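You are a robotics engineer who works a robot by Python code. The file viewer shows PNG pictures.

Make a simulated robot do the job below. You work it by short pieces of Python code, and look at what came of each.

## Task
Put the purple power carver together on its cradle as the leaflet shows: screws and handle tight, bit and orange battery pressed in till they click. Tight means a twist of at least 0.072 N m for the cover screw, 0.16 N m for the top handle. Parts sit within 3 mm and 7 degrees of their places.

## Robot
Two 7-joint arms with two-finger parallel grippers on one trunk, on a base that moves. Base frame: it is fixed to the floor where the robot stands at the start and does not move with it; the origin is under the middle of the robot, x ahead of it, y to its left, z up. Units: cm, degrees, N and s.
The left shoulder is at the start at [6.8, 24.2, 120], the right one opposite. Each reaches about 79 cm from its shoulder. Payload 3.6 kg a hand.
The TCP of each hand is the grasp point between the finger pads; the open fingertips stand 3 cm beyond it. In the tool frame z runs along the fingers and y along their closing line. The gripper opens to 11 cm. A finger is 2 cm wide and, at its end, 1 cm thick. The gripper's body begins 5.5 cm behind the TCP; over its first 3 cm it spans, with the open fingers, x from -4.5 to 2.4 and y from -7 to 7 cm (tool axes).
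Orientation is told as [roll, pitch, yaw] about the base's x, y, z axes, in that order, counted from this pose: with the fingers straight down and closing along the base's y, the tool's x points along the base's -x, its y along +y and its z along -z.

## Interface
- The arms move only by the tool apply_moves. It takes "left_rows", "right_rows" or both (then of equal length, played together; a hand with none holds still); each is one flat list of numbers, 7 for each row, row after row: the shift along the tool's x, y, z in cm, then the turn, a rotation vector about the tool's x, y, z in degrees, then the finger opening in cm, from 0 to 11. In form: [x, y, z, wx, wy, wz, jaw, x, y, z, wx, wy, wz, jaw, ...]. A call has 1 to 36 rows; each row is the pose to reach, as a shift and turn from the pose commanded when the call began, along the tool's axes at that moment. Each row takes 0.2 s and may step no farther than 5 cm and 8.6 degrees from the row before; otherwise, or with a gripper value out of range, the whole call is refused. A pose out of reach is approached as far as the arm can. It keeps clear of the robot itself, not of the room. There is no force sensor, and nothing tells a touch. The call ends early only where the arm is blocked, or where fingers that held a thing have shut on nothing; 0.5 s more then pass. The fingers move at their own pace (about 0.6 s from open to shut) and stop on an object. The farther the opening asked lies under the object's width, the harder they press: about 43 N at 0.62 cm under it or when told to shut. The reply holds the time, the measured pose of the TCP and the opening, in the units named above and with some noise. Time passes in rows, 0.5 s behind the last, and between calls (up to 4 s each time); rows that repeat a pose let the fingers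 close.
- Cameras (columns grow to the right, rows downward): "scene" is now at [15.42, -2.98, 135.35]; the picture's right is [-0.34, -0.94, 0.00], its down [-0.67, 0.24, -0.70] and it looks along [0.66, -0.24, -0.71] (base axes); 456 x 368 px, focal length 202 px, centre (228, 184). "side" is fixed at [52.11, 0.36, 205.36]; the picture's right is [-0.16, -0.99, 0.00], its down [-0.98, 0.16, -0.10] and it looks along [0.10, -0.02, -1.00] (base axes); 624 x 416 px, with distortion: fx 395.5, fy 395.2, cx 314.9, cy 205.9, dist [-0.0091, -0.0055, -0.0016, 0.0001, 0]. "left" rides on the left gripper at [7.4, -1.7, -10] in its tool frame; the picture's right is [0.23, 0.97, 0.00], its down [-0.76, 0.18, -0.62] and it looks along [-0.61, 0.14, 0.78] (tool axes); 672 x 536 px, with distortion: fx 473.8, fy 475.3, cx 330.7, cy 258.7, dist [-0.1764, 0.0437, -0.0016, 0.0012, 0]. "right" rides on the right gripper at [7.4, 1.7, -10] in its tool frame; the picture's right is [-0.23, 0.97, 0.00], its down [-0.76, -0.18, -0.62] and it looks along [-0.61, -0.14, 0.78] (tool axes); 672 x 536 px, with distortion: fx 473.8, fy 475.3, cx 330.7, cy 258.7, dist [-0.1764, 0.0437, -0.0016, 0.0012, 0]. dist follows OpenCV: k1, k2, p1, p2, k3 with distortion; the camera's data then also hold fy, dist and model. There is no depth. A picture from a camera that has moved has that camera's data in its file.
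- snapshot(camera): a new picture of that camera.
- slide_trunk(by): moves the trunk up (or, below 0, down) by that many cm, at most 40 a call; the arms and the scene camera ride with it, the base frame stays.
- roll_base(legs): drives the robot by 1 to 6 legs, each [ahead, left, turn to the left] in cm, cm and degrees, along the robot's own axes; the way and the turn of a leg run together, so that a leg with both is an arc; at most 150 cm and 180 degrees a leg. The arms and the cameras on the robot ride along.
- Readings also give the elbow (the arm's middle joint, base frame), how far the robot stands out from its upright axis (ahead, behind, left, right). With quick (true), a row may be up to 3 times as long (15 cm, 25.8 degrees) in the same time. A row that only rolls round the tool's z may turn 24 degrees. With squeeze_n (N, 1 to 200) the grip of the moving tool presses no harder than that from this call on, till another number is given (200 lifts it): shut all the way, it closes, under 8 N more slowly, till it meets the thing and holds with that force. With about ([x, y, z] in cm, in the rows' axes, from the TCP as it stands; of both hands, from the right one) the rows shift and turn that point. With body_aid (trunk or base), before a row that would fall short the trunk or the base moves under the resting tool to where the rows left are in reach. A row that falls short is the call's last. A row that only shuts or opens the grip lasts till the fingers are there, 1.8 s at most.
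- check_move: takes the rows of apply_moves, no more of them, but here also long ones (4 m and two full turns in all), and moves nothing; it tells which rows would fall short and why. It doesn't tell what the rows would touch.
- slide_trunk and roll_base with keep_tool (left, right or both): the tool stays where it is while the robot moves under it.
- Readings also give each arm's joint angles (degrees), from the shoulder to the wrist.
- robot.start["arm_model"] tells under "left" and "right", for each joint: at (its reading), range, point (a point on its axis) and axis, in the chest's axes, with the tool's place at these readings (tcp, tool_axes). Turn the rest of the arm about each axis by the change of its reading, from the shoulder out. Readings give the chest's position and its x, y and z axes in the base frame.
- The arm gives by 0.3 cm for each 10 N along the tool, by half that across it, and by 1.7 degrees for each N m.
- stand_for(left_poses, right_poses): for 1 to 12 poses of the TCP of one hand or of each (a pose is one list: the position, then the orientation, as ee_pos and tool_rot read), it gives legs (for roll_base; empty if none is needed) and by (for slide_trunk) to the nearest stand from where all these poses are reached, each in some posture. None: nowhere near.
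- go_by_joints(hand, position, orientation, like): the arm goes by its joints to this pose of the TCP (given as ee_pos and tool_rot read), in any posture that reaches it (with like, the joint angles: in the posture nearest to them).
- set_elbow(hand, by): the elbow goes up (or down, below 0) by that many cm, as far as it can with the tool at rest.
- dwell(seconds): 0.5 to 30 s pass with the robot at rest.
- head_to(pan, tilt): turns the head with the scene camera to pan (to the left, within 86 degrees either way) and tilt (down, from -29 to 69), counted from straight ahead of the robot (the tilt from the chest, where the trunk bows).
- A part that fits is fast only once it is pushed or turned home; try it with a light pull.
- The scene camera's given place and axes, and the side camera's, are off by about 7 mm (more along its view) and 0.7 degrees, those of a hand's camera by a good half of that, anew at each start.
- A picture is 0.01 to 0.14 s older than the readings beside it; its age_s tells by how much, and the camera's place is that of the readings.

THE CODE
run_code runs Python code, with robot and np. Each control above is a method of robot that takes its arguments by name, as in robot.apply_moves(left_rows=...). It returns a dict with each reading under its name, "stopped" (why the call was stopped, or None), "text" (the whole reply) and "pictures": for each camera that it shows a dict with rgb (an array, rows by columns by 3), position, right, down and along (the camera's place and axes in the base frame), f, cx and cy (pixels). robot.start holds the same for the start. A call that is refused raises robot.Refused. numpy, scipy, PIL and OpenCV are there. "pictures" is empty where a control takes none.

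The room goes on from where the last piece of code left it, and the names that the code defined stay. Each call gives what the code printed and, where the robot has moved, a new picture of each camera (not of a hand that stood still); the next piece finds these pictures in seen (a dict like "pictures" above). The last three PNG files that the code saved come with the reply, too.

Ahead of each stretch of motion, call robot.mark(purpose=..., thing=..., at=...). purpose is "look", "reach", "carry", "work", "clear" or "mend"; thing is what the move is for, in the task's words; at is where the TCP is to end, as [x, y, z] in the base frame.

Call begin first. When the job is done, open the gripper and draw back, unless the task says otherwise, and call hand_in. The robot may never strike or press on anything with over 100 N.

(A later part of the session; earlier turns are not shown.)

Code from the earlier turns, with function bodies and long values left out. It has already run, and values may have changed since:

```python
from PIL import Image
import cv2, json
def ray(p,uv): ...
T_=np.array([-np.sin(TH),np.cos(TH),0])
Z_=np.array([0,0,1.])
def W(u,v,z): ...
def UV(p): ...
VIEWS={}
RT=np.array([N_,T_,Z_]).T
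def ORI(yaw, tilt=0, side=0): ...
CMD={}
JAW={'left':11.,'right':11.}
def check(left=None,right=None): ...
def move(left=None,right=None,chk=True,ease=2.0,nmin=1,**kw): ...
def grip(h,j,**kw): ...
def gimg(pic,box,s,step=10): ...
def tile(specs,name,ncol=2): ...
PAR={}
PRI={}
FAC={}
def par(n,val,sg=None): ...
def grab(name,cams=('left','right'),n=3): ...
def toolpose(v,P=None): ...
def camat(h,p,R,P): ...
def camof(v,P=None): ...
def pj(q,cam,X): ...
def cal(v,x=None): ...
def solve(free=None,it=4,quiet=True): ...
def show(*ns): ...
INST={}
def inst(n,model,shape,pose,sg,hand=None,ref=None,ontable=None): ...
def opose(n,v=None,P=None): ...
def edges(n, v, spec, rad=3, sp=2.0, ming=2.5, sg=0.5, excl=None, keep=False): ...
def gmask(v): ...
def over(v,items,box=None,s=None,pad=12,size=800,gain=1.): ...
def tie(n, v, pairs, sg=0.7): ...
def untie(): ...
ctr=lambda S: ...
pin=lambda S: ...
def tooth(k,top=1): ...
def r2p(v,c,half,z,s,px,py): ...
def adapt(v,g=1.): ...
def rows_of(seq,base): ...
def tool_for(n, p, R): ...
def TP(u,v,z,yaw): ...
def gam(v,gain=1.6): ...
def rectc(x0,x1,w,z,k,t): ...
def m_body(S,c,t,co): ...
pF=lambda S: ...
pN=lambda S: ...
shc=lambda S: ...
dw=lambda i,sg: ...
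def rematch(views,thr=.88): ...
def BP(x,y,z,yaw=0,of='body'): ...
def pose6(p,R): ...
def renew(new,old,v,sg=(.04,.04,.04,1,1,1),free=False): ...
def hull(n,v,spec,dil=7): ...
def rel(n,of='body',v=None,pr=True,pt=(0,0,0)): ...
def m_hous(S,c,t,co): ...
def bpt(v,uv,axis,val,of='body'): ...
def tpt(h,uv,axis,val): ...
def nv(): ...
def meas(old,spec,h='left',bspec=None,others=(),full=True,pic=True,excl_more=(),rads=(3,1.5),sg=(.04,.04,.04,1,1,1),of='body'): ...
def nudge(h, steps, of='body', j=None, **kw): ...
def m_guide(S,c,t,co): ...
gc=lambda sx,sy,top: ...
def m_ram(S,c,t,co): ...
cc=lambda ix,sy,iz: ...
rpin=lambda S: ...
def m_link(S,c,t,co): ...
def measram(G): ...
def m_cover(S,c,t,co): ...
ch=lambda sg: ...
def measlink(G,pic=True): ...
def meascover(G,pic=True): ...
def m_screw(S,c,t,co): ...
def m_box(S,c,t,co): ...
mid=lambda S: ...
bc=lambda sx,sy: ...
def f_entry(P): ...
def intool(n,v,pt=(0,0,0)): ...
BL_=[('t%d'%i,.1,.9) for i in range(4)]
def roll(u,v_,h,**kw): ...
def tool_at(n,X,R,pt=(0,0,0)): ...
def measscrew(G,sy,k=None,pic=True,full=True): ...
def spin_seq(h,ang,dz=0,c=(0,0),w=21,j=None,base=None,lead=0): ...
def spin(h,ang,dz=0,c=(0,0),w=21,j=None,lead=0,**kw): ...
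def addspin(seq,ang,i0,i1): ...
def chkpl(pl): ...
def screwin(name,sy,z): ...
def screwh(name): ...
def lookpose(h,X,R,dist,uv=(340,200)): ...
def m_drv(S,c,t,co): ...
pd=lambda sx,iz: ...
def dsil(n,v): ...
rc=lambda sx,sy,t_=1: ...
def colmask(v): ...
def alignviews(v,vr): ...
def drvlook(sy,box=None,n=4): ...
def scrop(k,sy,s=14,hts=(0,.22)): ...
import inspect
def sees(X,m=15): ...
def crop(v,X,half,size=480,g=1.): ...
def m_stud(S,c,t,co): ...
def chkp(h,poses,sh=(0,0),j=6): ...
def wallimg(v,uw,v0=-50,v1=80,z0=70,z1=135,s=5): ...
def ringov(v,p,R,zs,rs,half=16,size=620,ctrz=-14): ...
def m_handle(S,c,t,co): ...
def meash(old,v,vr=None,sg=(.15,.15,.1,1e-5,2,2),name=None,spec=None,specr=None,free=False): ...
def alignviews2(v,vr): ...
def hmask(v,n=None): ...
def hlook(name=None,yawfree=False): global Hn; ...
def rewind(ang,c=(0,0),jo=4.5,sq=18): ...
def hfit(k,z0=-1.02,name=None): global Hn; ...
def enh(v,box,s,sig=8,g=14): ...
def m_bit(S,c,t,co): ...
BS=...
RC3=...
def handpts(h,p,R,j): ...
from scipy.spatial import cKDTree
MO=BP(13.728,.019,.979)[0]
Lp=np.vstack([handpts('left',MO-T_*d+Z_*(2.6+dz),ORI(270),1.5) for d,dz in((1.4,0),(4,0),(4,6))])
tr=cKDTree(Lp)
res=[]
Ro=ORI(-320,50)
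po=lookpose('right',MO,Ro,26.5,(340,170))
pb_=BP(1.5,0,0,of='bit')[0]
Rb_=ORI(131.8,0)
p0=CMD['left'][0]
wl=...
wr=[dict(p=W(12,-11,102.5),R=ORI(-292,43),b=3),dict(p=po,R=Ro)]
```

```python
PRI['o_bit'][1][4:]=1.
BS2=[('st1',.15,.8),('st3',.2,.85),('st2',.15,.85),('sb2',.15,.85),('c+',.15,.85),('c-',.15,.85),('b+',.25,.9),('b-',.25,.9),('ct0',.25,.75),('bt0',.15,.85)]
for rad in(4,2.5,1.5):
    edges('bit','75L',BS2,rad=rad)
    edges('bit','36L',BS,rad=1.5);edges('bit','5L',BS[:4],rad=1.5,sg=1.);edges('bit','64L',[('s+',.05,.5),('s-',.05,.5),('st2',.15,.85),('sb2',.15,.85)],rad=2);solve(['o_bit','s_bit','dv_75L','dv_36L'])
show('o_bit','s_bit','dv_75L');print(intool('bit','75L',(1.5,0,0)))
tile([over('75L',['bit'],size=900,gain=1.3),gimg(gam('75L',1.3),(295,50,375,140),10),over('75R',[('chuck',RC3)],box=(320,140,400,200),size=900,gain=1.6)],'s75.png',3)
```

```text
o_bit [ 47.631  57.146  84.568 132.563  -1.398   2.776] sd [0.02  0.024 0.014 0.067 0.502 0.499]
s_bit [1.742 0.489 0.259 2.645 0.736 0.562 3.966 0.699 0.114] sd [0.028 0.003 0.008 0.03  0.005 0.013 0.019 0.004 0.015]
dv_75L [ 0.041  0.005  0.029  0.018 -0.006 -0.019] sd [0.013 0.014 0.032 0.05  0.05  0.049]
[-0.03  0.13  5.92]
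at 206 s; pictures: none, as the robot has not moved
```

View /workdir/runs/start0/s75.png

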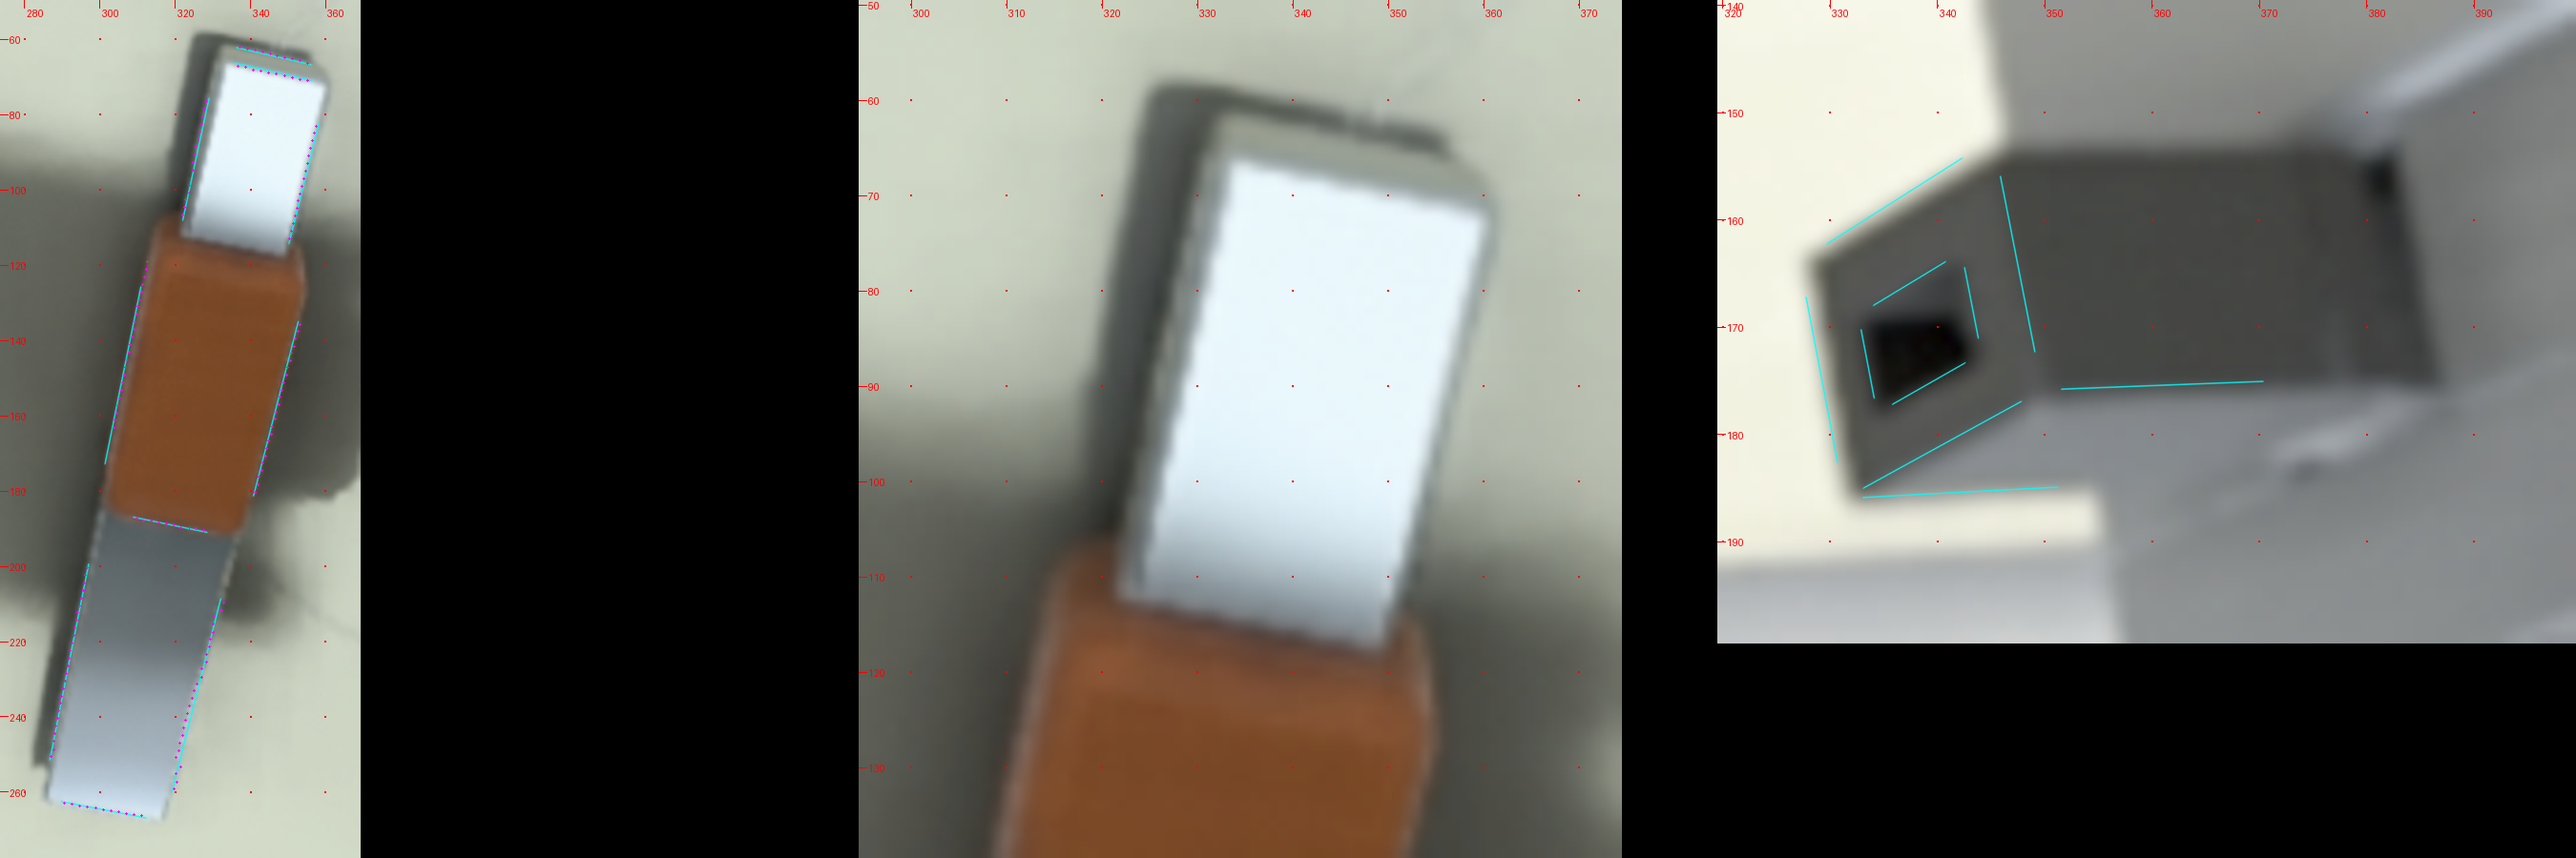

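```python
PRI['o_bit'][1][4:]=.05;solve(['o_bit','s_bit','dv_75L','dv_36L']);show('o_bit','s_bit')
adapt('75L',.8);pb_=BP(1.5,0,0,of='bit')[0];pb_[2]=87.16;Rb_=ORI(PAR['o_bit'][3],0)
r=move(left=[dict(p=pb_,R=Rb_,j=3,v=1.4)])
r=grip('left',0)
k=nv();grab(k,('left',),n=5);print(k)
BS3=[('st1',.15,.8),('st3',.2,.85),('st2',.15,.85),('sb2',.15,.85),('ct0',.25,.75),('bt0',.15,.85),('b+',.6,.9),('b-',.6,.9)]
Bn='bit@'+k;renew(Bn,'bit',k+'L',(.1,.1,.02,2,.3,.3))
for rad in(4,2.5,1.5):
    edges(Bn,k+'L',BS3,rad=rad);solve(['o_'+Bn])
INST[Bn]=INST[Bn][:2]+('left',k+'L')
print(intool(Bn,k+'L',(-1.75,0,0)),intool(Bn,k+'L',(6.6,0,0)))
tile([over(k+'L',[Bn],size=800,gain=1.3,pad=30)],'s76.png')
```

```text
o_bit [ 47.627  57.13   84.582 132.588   0.028   0.044] sd [0.02  0.023 0.014 0.063 0.049 0.049]
s_bit [1.759 0.491 0.242 2.627 0.721 0.576 4.015 0.695 0.122] sd [0.028 0.004 0.008 0.031 0.004 0.013 0.018 0.004 0.016]
check 5 rows: every row is in reach
t 206.9 stopped None chest z 120.08
  NOTE left joints allow a turn about the tool's z of [130.0, -210.0]
  left uvz [46.51 58.28 87.12] yts [132.77   0.12   0.09] err [-0.1   0.04 -0.04] rerr [0.03 0.15 0.18] w 3.03 q [101.2, 73.9, -121.1, 81.2, -105.0, 74.0, -37.6] elbow [ 22.98  68.74 119.17]
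t 207.6 stopped None chest z 120.08
  NOTE left joints allow a turn about the tool's z of [130.0, -210.0]
  left uvz [46.46 58.3  87.05] yts [132.78   0.09   0.07] err [-0.15  0.06 -0.11] rerr [0.02 0.11 0.19] w 1.29 q [101.2, 74.1, -121.0, 81.5, -105.2, 74.0, -37.4] elbow [ 23.02  68.74 118.89]
76
[ 3.4  -0.06  2.46] [-4.94 -0.01  2.3 ]
at 208 s; pictures: scene, left, side, s76.png
```

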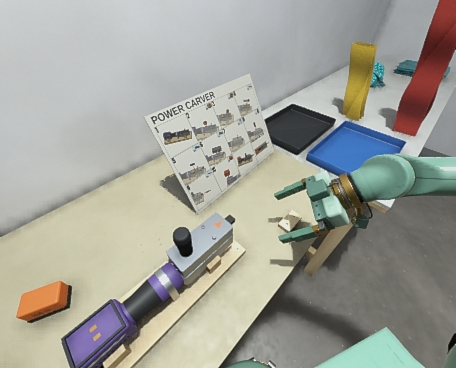

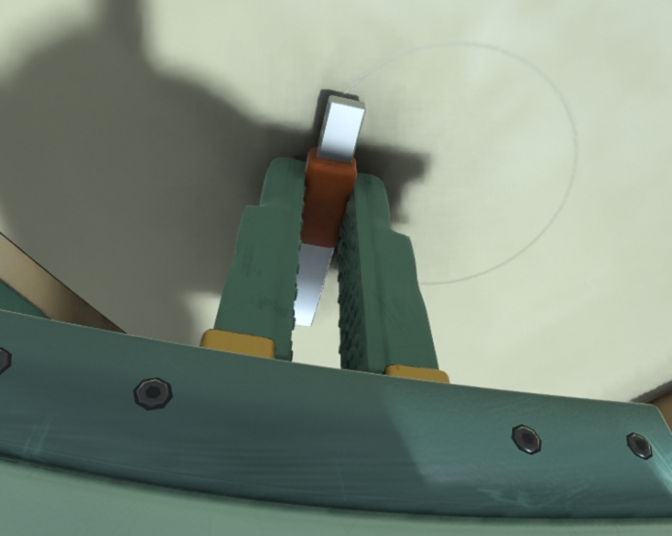

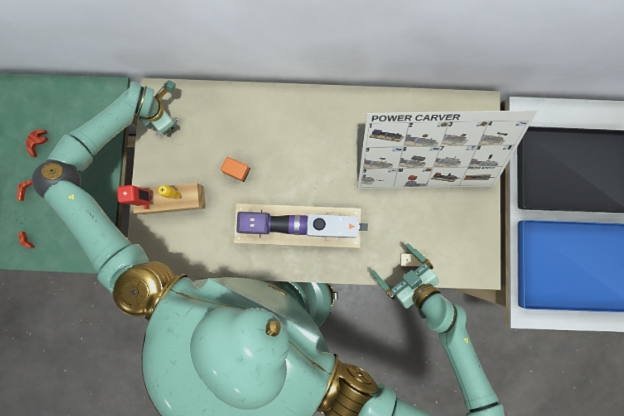

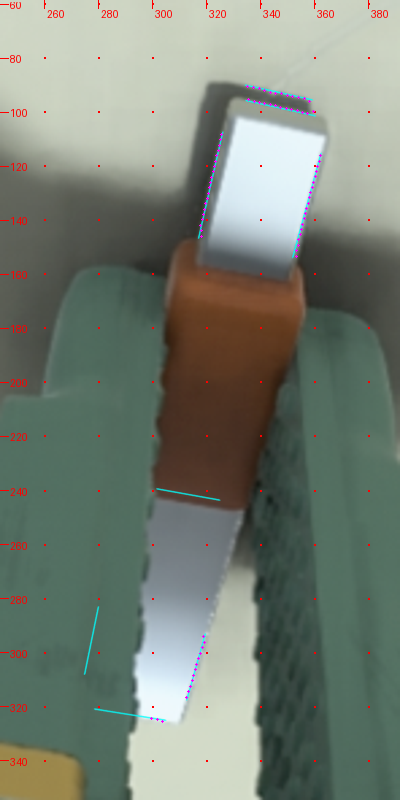

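```python
v='76L';INST[Bn]=INST[Bn][:2]+(None,None);Ls=PAR['s_bit'][0]
renew(Bn,'bit',v,(.2,.2,.03,2,.3,.3));FAC.pop(('e',Bn,v),None)
tie(Bn,v,[(lambda S:(-S[0],0,S[2]),(346.5,104.5)),(lambda S:(S[3],0,S[5]),(316,245))]);solve(['o_'+Bn]);untie(Bn,v) if len(inspect.signature(untie).parameters)==2 else untie()
for rad in(2,1.5):
    edges(Bn,v,BS3[:6],rad=rad);solve(['o_'+Bn])
INST[Bn]=INST[Bn][:2]+('left',v)
print(intool(Bn,v,(-Ls,0,0)),intool(Bn,v,(6.6,0,0)))
Rc_=ORI(270.3,0);XB_=opose('body')[1][:,0];pc_=tool_at(Bn,MO+XB_*.7,Rc_,(-Ls,0,0));print(UV(pc_));p0=CMD['left'][0]
wl=[dict(p=p0+Z_*4,v=2.2,b=2),dict(p=W(39,42,100),R=ORI(175),b=6,w=8),dict(p=W(25.5,13,106.5),R=ORI(235),b=6,w=8),dict(p=pc_+Z_*7.5+XB_*.3,R=Rc_,b=3.5,w=8),dict(p=pc_+Z_*1.5,v=2.5,b=.5),dict(p=pc_,v=1)]
robot.mark(purpose='carry',thing='bit',at=[float(x) for x in pc_-XB_*2.4])
r=move(left=wl)
k=nv();grab(k,n=5);print(k)
```

```text
[ 3.27 -0.08  2.41] [-5.09  0.14  2.43]
[16.97 -7.53 94.91]
check 26 rows: left hand would fall short: row 22, 23, 24, 25, 26 (row 22: joint 2 at its end (1 is at the shoulder); short by 0.7 cm and 0.0 degrees; the last pose is in reach with the trunk moved by -5.0 cm; with body_aid the robot looks for a place from which the rows are in reach)
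Traceback (most recent call last):
  File "code141", line 12, in <module>
    r=move(left=wl)
  File "code10", line 95, in move
    if chk and not check(left,right): raise RuntimeError('not in reach')
                                      ^^^^^^^^^^^^^^^^^^^^^^^^^^^^^^^^^^
RuntimeError: not in reach
at 208 s; pictures: scene, side
```

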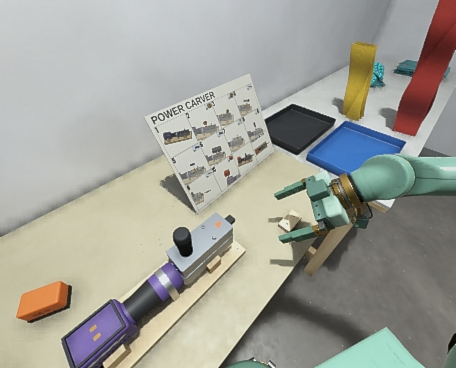

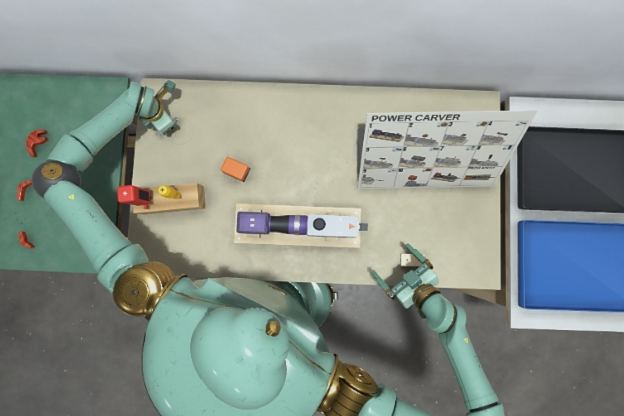

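```python
for sh in[(-3,0),(-4,-1),(-6,0),(-6,-3),(-7,-5),(-3,-3),(0,-4)]:
    a=[(W(39,42,100),ORI(175)),(W(25.5,13,106.5),ORI(235)),(pc_+Z_*7.5+XB_*.3,Rc_),(pc_+XB_*1,Rc_),(pc_-XB_*3,Rc_)]
    b=[(pc_+Z_*10,Rc_),(W(27,15,106),ORI(260)),(W(33.4,35.8,100),ORI(247)),(W(33.4,35.8,88.5),ORI(247)),(W(30,35,101),ORI(260)),(W(16.8,29,101),ORI(270)),(W(16.8,29,96),ORI(270))]
    b2=[(pc_+Z_*10,Rc_),(W(27,15,106),ORI(170)),(W(33.4,35.8,100),ORI(67)),(W(33.4,35.8,88.5),ORI(67)),(W(30,35,101),ORI(80)),(W(16.8,29,101),ORI(90)),(W(16.8,29,96),ORI(90))]
    print(sh,chkp('left',a+b,sh)[:150],'|',chkp('left',a+b2,sh)[:150])
```

```text
(-3, 0) left hand would fall short: row 4 (row 4: joint 2 at its end (1 is at the shoulder); short by 7.5 cm and 0.0 degrees; another posture of the arm reach | left hand would fall short: row 4 (row 4: joint 2 at its end (1 is at the shoulder); short by 7.5 cm and 0.0 degrees; another posture of the arm reach
(-4, -1) left hand would fall short: row 4 (row 4: joint 2 at its end (1 is at the shoulder); short by 1.6 cm and 0.0 degrees; another posture of the arm reach | left hand would fall short: row 4 (row 4: joint 2 at its end (1 is at the shoulder); short by 1.6 cm and 0.0 degrees; another posture of the arm reach
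(-6, 0) left hand would fall short: row 3, 4, 6 (row 3: joint 2 at its end (1 is at the shoulder); short by 0.3 cm and 0.0 degrees; another posture of the arm | left hand would fall short: row 3, 4, 6 (row 3: joint 2 at its end (1 is at the shoulder); short by 0.3 cm and 0.0 degrees; another posture of the arm
(-6, -3) every row is in reach | every row is in reach
(-7, -5) every row is in reach | every row is in reach
(-3, -3) every row is in reach | every row is in reach
(0, -4) left hand would fall short: row 11, 12 (row 11: joint 4 at its end (1 is at the shoulder); short by 5.8 cm and 4.0 degrees; the last pose is in reach  | left hand would fall short: row 11, 12 (row 11: joint 4 at its end (1 is at the shoulder); short by 5.3 cm and 3.0 degrees; the last pose is in reach
at 208 s; pictures: scene, side
```

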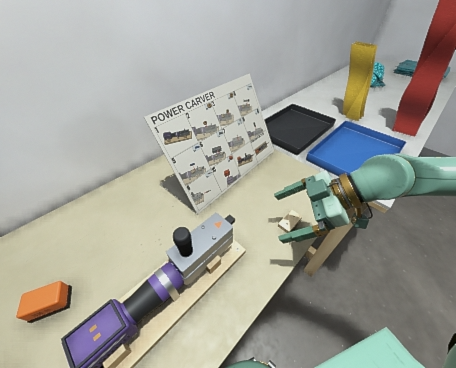

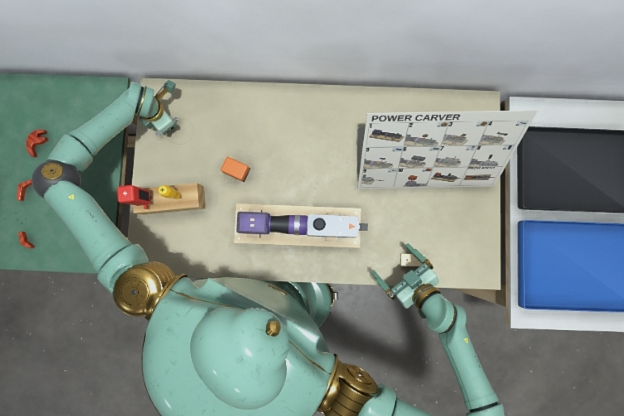

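```python
r=move(left=[dict(p=p0+Z_*4,v=2.2,b=2),dict(p=W(41.5,43,100),R=ORI(175),b=6,w=8),dict(p=W(33,19,106.5),R=ORI(232),w=8)])
assert not r['stopped']
r=roll(-23.3,21.9,-35.9,keep_tool='right')
assert not r['stopped']
r=move(left=[dict(p=pc_+Z_*7.5+XB_*.3,R=Rc_,b=3.5,w=8),dict(p=pc_+Z_*1.5+XB_*.1,v=2.5,b=.5),dict(p=pc_,v=1)])
k=nv();grab(k,n=5);print(k)
```

```text
check 17 rows: every row is in reach
t 211.4 stopped None chest z 120.11
  NOTE left joints allow a turn about the tool's z of [280.0, -90.0]
  left uvz [ 32.9   18.96 106.3 ] yts [-127.83   -0.37   -0.13] err [-0.1  -0.04 -0.2 ] rerr [ 0.37 -0.12  0.17] w 1.29 q [110.7, 31.4, -97.3, 100.1, -113.2, 106.7, 110.7] elbow [ 31.22  47.73 125.86]
leg [-4.3 -8.5  0. ]
None [20.26, 18.4, -36.1] [-23.54  22.01]
t 213.8 stopped None chest z 120.26
  left uvz [ 25.54  13.14 106.33] yts [-128.     -0.33   -0.12] err [0. 0. 0.] rerr [0. 0. 0.] w 1.29 q [110.7, 31.4, -97.3, 100.1, -113.2, 106.6, 110.6] elbow [ 23.78  42.08 125.82]
  right uvz [  6.53 -11.08  97.46] yts [40.34 49.9  -0.16] err [0. 0. 0.] rerr [0. 0. 0.] w 10.78 q [31.6, 65.2, -37.2, 131.2, -116.7, 56.3, 148.5] elbow [-31.22 -31.27 107.7 ]
check 12 rows: every row is in reach
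t 216.5 stopped None chest z 120.26
  NOTE left joints allow a turn about the tool's z of [330.0, -20.0]
  left uvz [16.88 -7.52 94.83] yts [-89.57   0.08   0.11] err [-0.09  0.   -0.08] rerr [-0.08 -0.11  0.13] w 1.29 q [93.2, -8.8, -96.0, 63.3, -122.6, 100.1, 156.6] elbow [ 17.25  21.61 117.31]
77
at 217 s; pictures: scene, left, side
```

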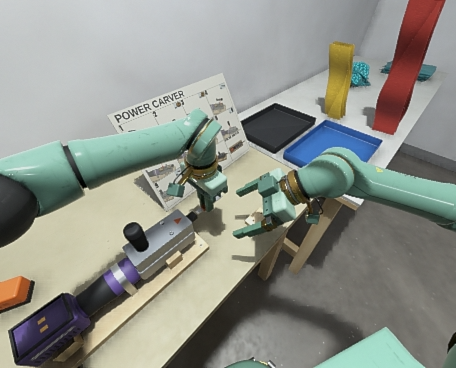

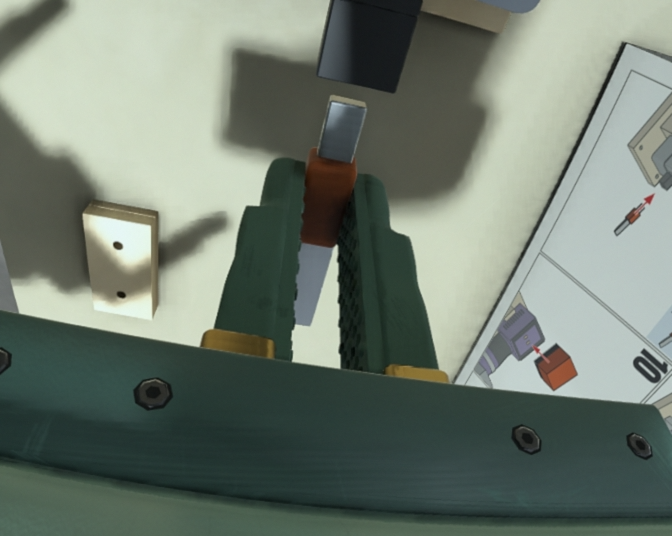

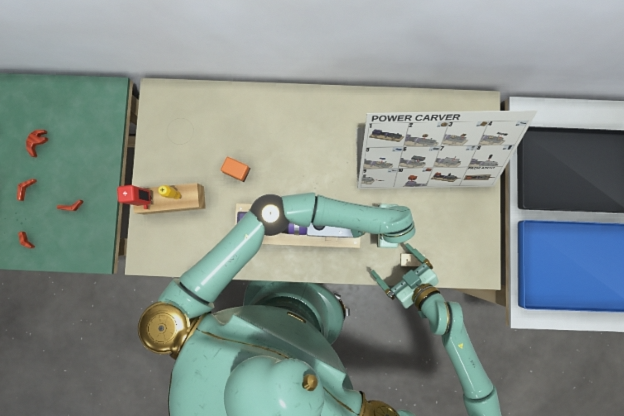

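```python
CL_=[('ct0',.1,.9),('ct1',.05,.85),('ct3',.15,.95)]
CR_=[('ct0',.1,.9),('ct1',.05,.5),('ct3',.15,.95),('cb0',.15,.85),('cb3',.3,.95),('cv+',.15,.85),('cv-',.15,.85),('st',.15,.85),('sv+',.15,.85)]
BR_=[('s+',.1,.7),('s-',.1,.7),('sv-',.1,.9),('b+',.4,.9),('b-',.4,.9)]
tile([over('77L',[('chuck',CL_),(Bn,BS3[:6])],box=(280,0,440,170),size=800,gain=1.4),over('77R',[('chuck',CR_),(Bn,BR_)],box=(140,120,400,240),size=1200,gain=1.4),gimg(gam('77R',1.4),(270,140,370,200),9),VIEWS['77R']['rgb']],'s77.png')
Image.open('s77.png').resize((1800,1200)).save('s77.png')
```

```text
at 217 s; pictures: s77.png
```

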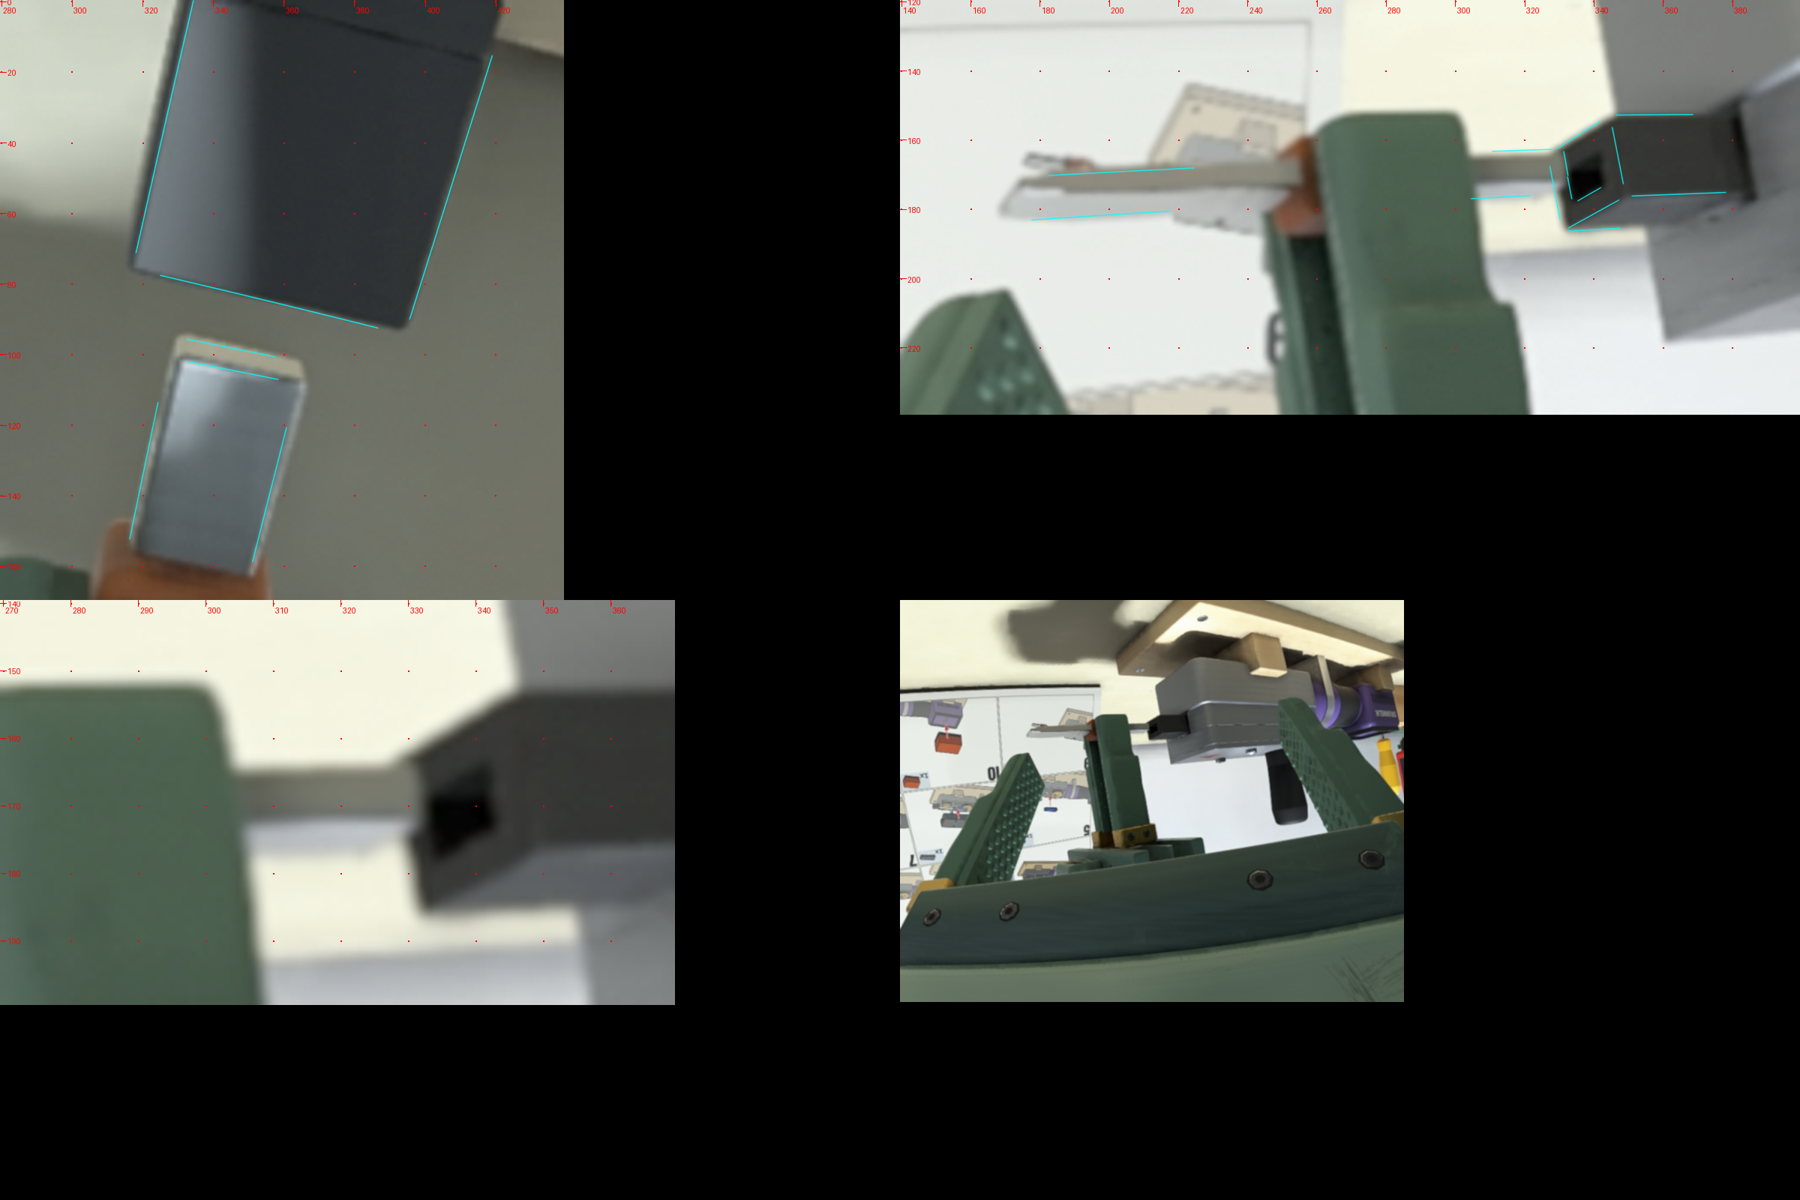

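```python
par('s_bit2',PAR['s_bit'],[.05,.05,.05,.05,.03,.03,.1,.05,.05])
BL3=[('st1',.15,.9),('st3',.1,.85),('st2',.15,.85),('sb2',.15,.85),('ct0',.25,.75),('bt0',.55,.9),('bt1',.1,.7)]
BR3=[('sb3',.1,.7),('st3',.1,.7),('st1',.45,.85),('sv-',.1,.9),('bb3',.15,.7),('bt3',.3,.7)]
def bfit(k,name=None,specL=BL3,specR=BR3,shape=False,cr=CR_,sg=(.08,.08,.08,.5,1.5,.3)):
    global Bn
    v,vr=k+'L',k+'R';n='bit@'+k;renew(n,Bn,v,sg);INST[n]=(m_bit,'s_bit2')+INST[n][2:];Bn=n
    for rad in(2.5,1.5,1.2):
        edges('chuck',v,CL_,rad=rad);edges('block',v,BL_,rad=rad,sg=1.5);edges('chuck',vr,cr,rad=rad,ming=1.5);solve(['dv_'+v,'dv_'+vr])
    for rad in(2.5,1.5,1.2):
        edges(n,v,specL,rad=rad);edges(n,vr,specR,rad=rad);solve(['o_'+n]+(['s_bit2'] if shape else []))
    S=PAR['s_chuck'];pc,Rc=opose('chuck');m=pc+Rc@np.array([S[4],0,(S[12]+S[13])/2]);p,R=opose(n,v);Rb=opose('body')[1];M=Rb.T@R
    e=Rb.T@(p+R@np.array([-PAR['s_bit2'][0],0,0])-m);tp,tR=toolpose(v)
    with np.printoptions(precision=3,suppress=True): print(k,'shank end - mouth',e,'collar gap',(Rb.T@(p-m)),'yaw,roll,pitch',np.degrees([M[1,0],-M[1,2],M[0,2]]),'in tool',intool(n,v),intool(n,v,(6.6,0,0)),'tool-cmd',Rb.T@(tp-VIEWS[v]['cmd'][0]))
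    if name: tile([over(v,['chuck',n],box=(270,0,440,335),size=900,gain=1.4),over(vr,['chuck',n],box=(170,135,400,200),size=1300,gain=1.4)],name);im=Image.open(name);o=Image.new('RGB',(1780,900));o.paste(im.crop((0,0,470,900)),(0,0));o.paste(im.crop((1300,0,2600,400)),(470,0));o.paste(gimg(gam(vr,1.5),(280,140,400,190),10),(470,390));o.save(name)
    return e
e=bfit('77','s77b.png',shape=True);show('s_bit2','dv_77L','dv_77R')
```

```text
77 shank end - mouth [ 0.679 -0.066 -0.043] collar gap [ 2.435 -0.045 -0.048] yaw,roll,pitch [0.682 0.205 0.156] in tool [ 1.542 -0.049  2.382] [-5.058  0.004  2.401] tool-cmd [ 0.007 -0.079 -0.079]
s_bit2 [1.756 0.493 0.242 2.616 0.721 0.576 3.967 0.692 0.188] sd [0.034 0.002 0.005 0.035 0.03  0.028 0.028 0.018 0.004]
dv_77L [ 0.006 -0.012  0.002  0.048 -0.138  0.093] sd None
dv_77R [ 0.01  -0.023 -0.014  0.002  0.003 -0.012] sd None
at 217 s; pictures: s77b.png
```

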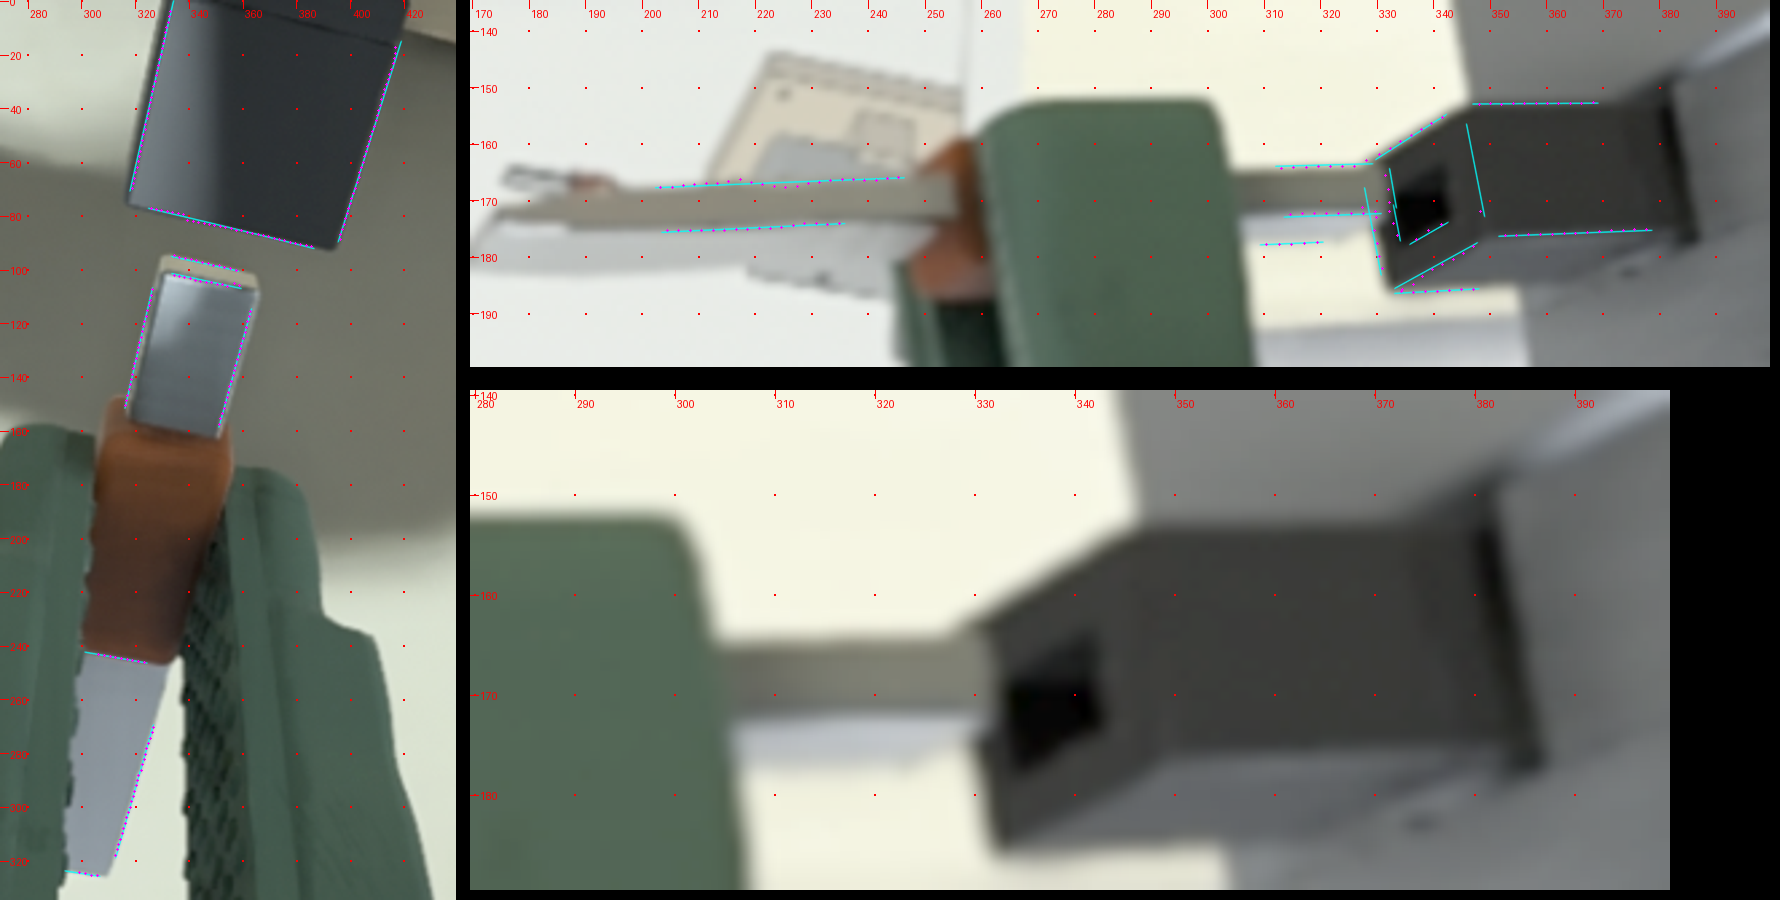

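```python
p,R=opose(Bn,'77L');piv=p-R[:,0]*1.75
r=nudge('left',[(-.2,.06,.03,-.45,.4),(-.5,.06,.03,-.45,.4),(-.8,.06,.03,-.45,.4),(-1.1,.06,.03,-.45,.4)],piv=piv)
k=nv();grab(k,n=4)
BL4=[('st1',.1,.55),('st3',.45,.9),('ct0',.25,.75),('bt0',.55,.9),('bt1',.1,.7)]
BR4=[('sb3',.35,.7),('st3',.35,.7),('bb3',.15,.7),('bt3',.3,.7)]
CR4=[('ct0',.1,.9),('ct1',.05,.5),('ct3',.15,.95),('cb0',.15,.85),('cb3',.3,.95)]
e=bfit(k,'s78.png',BL4,BR4,cr=CR4)
```

```text
t 217.7 stopped None chest z 120.23
  NOTE left joints allow a turn about the tool's z of [330.0, -30.0]
  left uvz [17.03 -6.66 94.89] yts [-90.16   0.17   0.12] err [ 0.05 -0.24 -0.05] rerr [-0.17  0.28 -0.01] w 1.29 q [93.3, -6.6, -96.0, 66.7, -122.8, 100.0, 157.5] elbow [ 18.24  21.95 117.39]
78 shank end - mouth [-0.23   0.106 -0.038] collar gap [ 1.526  0.1   -0.037] yaw,roll,pitch [-0.174 -0.124 -0.018] in tool [ 1.666 -0.07   2.216] [-4.934 -0.029  2.248] tool-cmd [ 0.312  0.059 -0.257]
at 218 s; pictures: scene, left, side, s78.png
```

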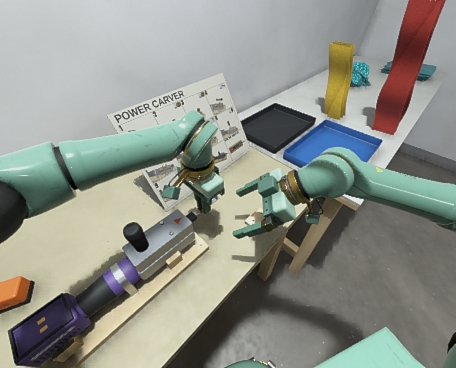

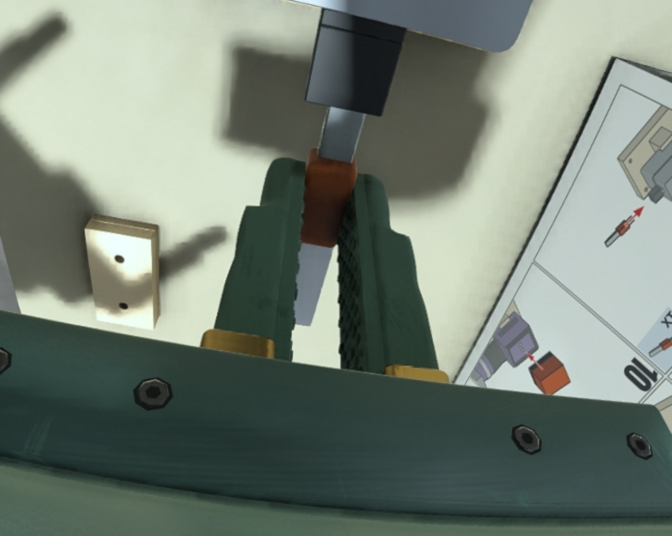

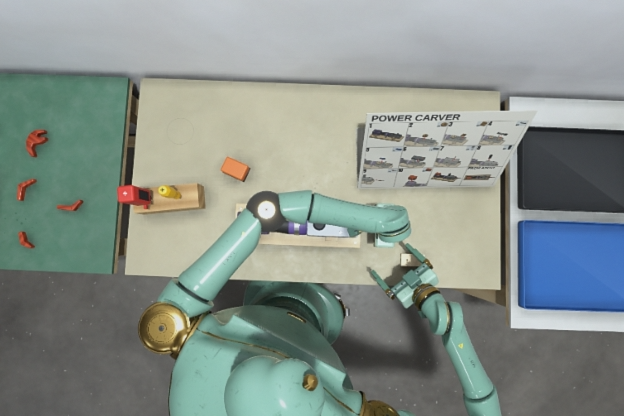

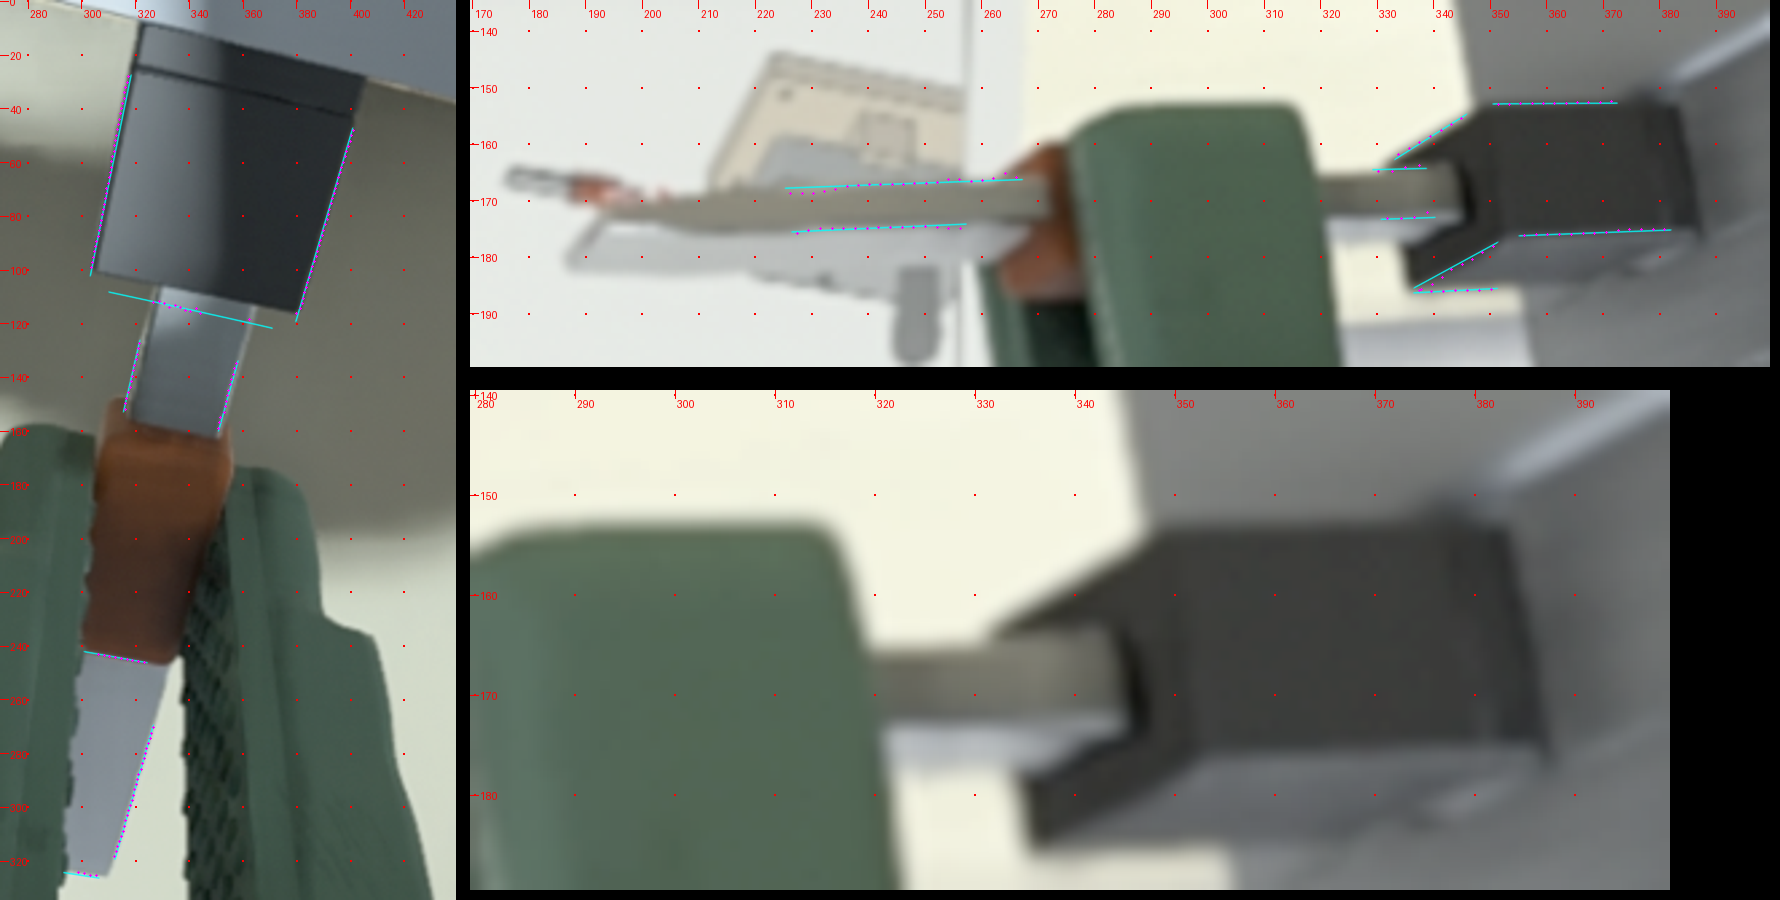

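```python
Bn='bit@77';Cn='chuck'
for key in [k_ for k_ in FAC if len(k_)==3 and k_[2] in('78L','78R')]: FAC.pop(key)
PAR['dv_78L'][:]=0;PAR['dv_78R'][:]=0
def lockR(vr,ref='77R',boxes=[(290,10,520,100),(10,110,160,200),(420,110,490,200),(560,100,660,180)]):
    # keep the observer's pose tied to its first view by the static background
    a=VIEWS[ref]['rgb'].astype(np.float32).mean(2);b=VIEWS[vr]['rgb'].astype(np.float32).mean(2);X=[];U=[]
    for (x0,y0,x1,y1),d in zip(boxes,(32,42,28,40)):
        M=np.array([[1,0,x0],[0,1,y0]],np.float32)
        try: cc,M=cv2.findTransformECC(a[y0:y1,x0:x1],b,M,cv2.MOTION_TRANSLATION,(3,60,1e-5),None,3)
        except Exception: continue
        if cc<.97: continue
        c=np.array([(x0+x1)/2,(y0+y1)/2]);o,dd=ray(cal(ref),c);X.append(o+dd/np.linalg.norm(dd)*d);U.append(c+M[:,2]-[x0,y0])
    X=np.array(X);U=np.array(U);FAC[('lock',vr)]=(['dv_'+vr],lambda P:(pj(VIEWS[vr],camof(vr,P),X)-U).ravel()/.05)
    PRI['dv_'+vr][0][:3]=RT.T@(toolpose(ref)[0]-VIEWS[vr]['pose'][0]) if False else 0
    solve(['dv_'+vr]);return len(X)
CVL=[('t0',.1,.9),('t1',.04,.2)]
def cfit(k,dx=0,name=None,cl=CL_,cr=CR4,specR=BR4):
    global Cn
    v,vr=k+'L',k+'R';nl=lockR(vr)
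    for rad in(3,1.5): edges('coverS',v,CVL,rad=rad);edges('block',v,BL_,rad=rad,sg=1.5);solve(['dv_'+v])
    n='chuck@'+k;x=PAR['o_'+Cn].copy();x[1]-=dx;inst(n,m_ram,'s_chuck',x,[.3,.3,.1,.2,.2,.3]);Cn=n
    for rad in(3,2,1.2):
        edges(n,v,cl,rad=rad);edges(n,vr,cr,rad=min(rad,2),ming=1.5);edges(Bn,vr,specR,rad=min(rad,2));solve(['o_'+n,'dv_'+v,'dv_'+vr])
    S=PAR['s_chuck'];pc,Rc=opose(n);m=pc+Rc@np.array([S[4],0,(S[12]+S[13])/2]);p,R=opose(Bn,v);pb,Rb=opose('body');M=Rb.T@R;Mc=Rb.T@Rc
    e=Rb.T@(p+R@np.array([-PAR['s_bit2'][0],0,0])-m);tp,tR=toolpose(v)
    with np.printoptions(precision=3,suppress=True): print(k,nl,'mouth',Rb.T@(m-pb),np.degrees([Mc[1,0],-Mc[1,2],Mc[0,2]]),'\n shank end - mouth',e,'collar gap',(Rb.T@(p-m)),'yaw,roll,pitch',np.degrees([M[1,0],-M[1,2],M[0,2]]),'tool-cmd',Rb.T@(tp-VIEWS[v]['cmd'][0]))
    if name:
        o=Image.new('RGB',(1780,900));o.paste(Image.fromarray(over(v,[n,'coverS',(Bn,BL4)],box=(270,0,440,335),size=900,gain=1.4)),(0,0));o.paste(Image.fromarray(over(vr,[n,Bn],box=(170,135,400,200),size=1300,gain=1.4)),(470,0));o.paste(gimg(gam(vr,1.5),(280,140,400,190),10),(470,390));o.save(name)
    return e
e=cfit('78',-.2,'s78b.png')
```

```text
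78 4 mouth [13.548  0.006  0.978] [ 0.313  1.579 -0.176] 
 shank end - mouth [ 0.003  0.077 -0.025] collar gap [ 1.759  0.083 -0.027] yaw,roll,pitch [0.184 0.105 0.092] tool-cmd [ 0.248  0.01  -0.089]
at 218 s; pictures: s78b.png
```

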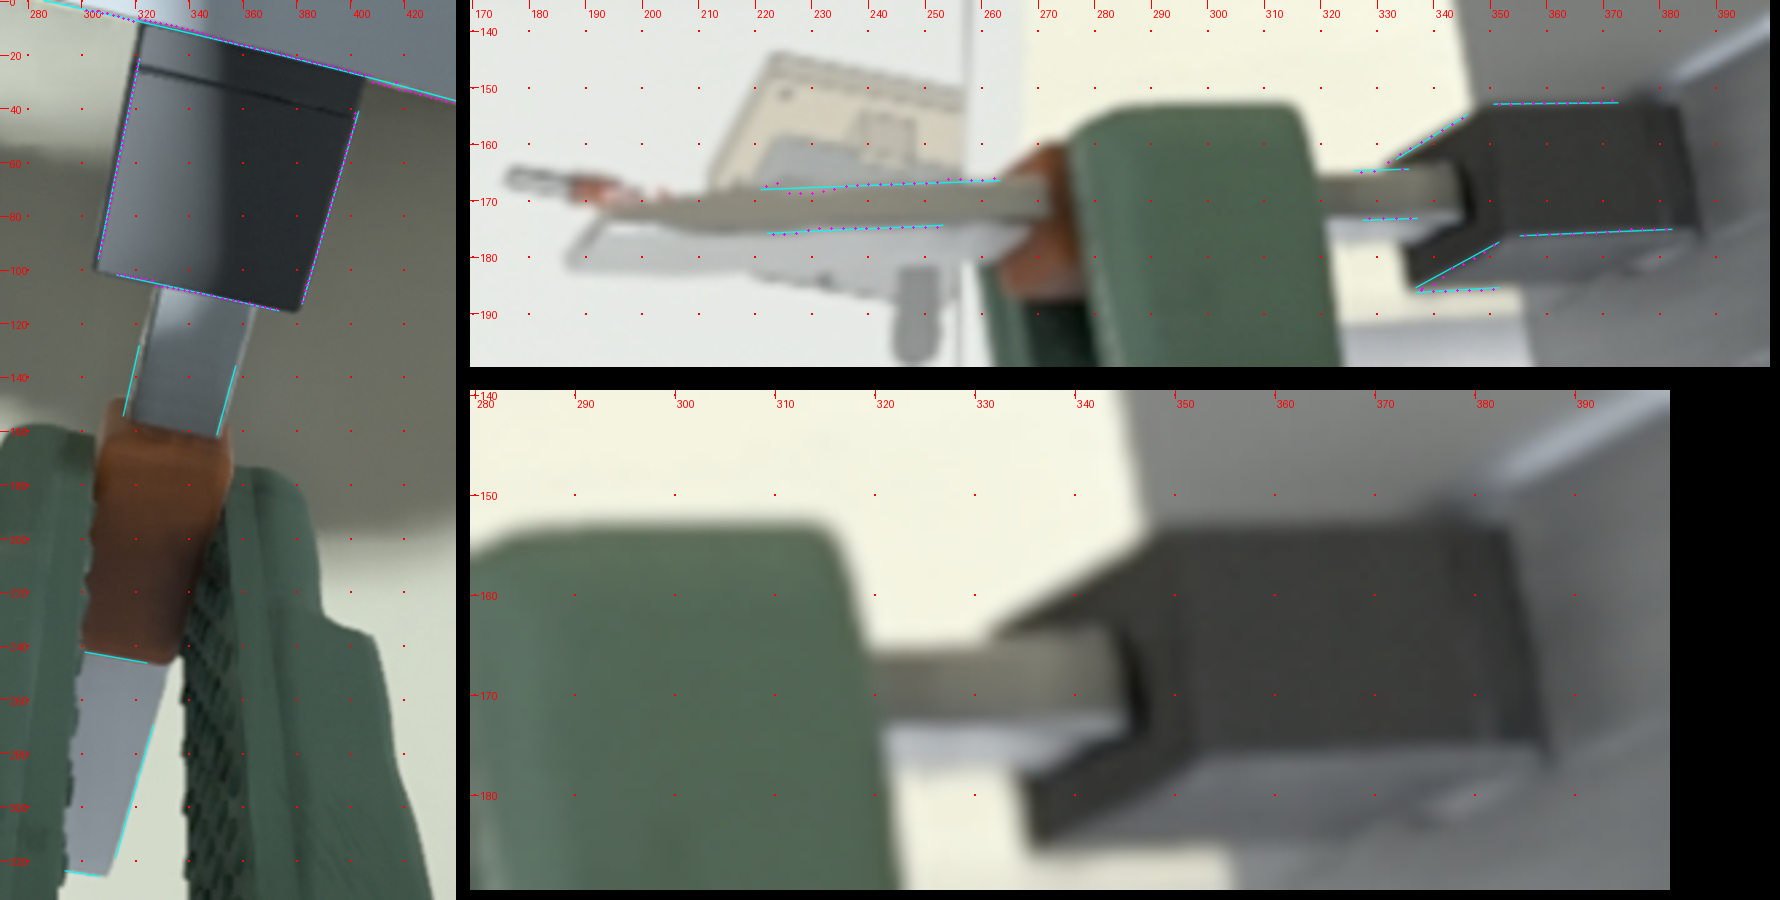

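```python
robot.mark(purpose='work',thing='bit, pressed into the chuck',at=[float(x) for x in pc_-XB_*2.6])
r=nudge('left',[(.16,-.03,.01),(.17,-.08,.025),(.12,-.13,.025),(0,-.11,.025),(-.25,-.09,.025)])
k=nv();grab(k,n=4);e=cfit(k,0,'s79.png')
```

```text
t 219.0 stopped None chest z 120.23
  NOTE left joints allow a turn about the tool's z of [330.0, -30.0]
  left uvz [16.89 -6.17 94.93] yts [-90.22  -0.09   0.46] err [ 0.01  0.01 -0.03] rerr [ 0.08 -0.06 -0.07] w 1.29 q [93.5, -5.9, -96.2, 68.4, -123.1, 100.2, 158.2] elbow [ 18.3   22.67 117.43]
79 2 mouth [13.557  0.08   0.992] [ 0.633  1.868 -0.242] 
 shank end - mouth [-0.467 -0.045 -0.022] collar gap [ 1.289 -0.044 -0.029] yaw,roll,pitch [0.02  0.514 0.221] tool-cmd [ 0.042  0.026 -0.105]
at 219 s; pictures: scene, left, side, s79.png
```

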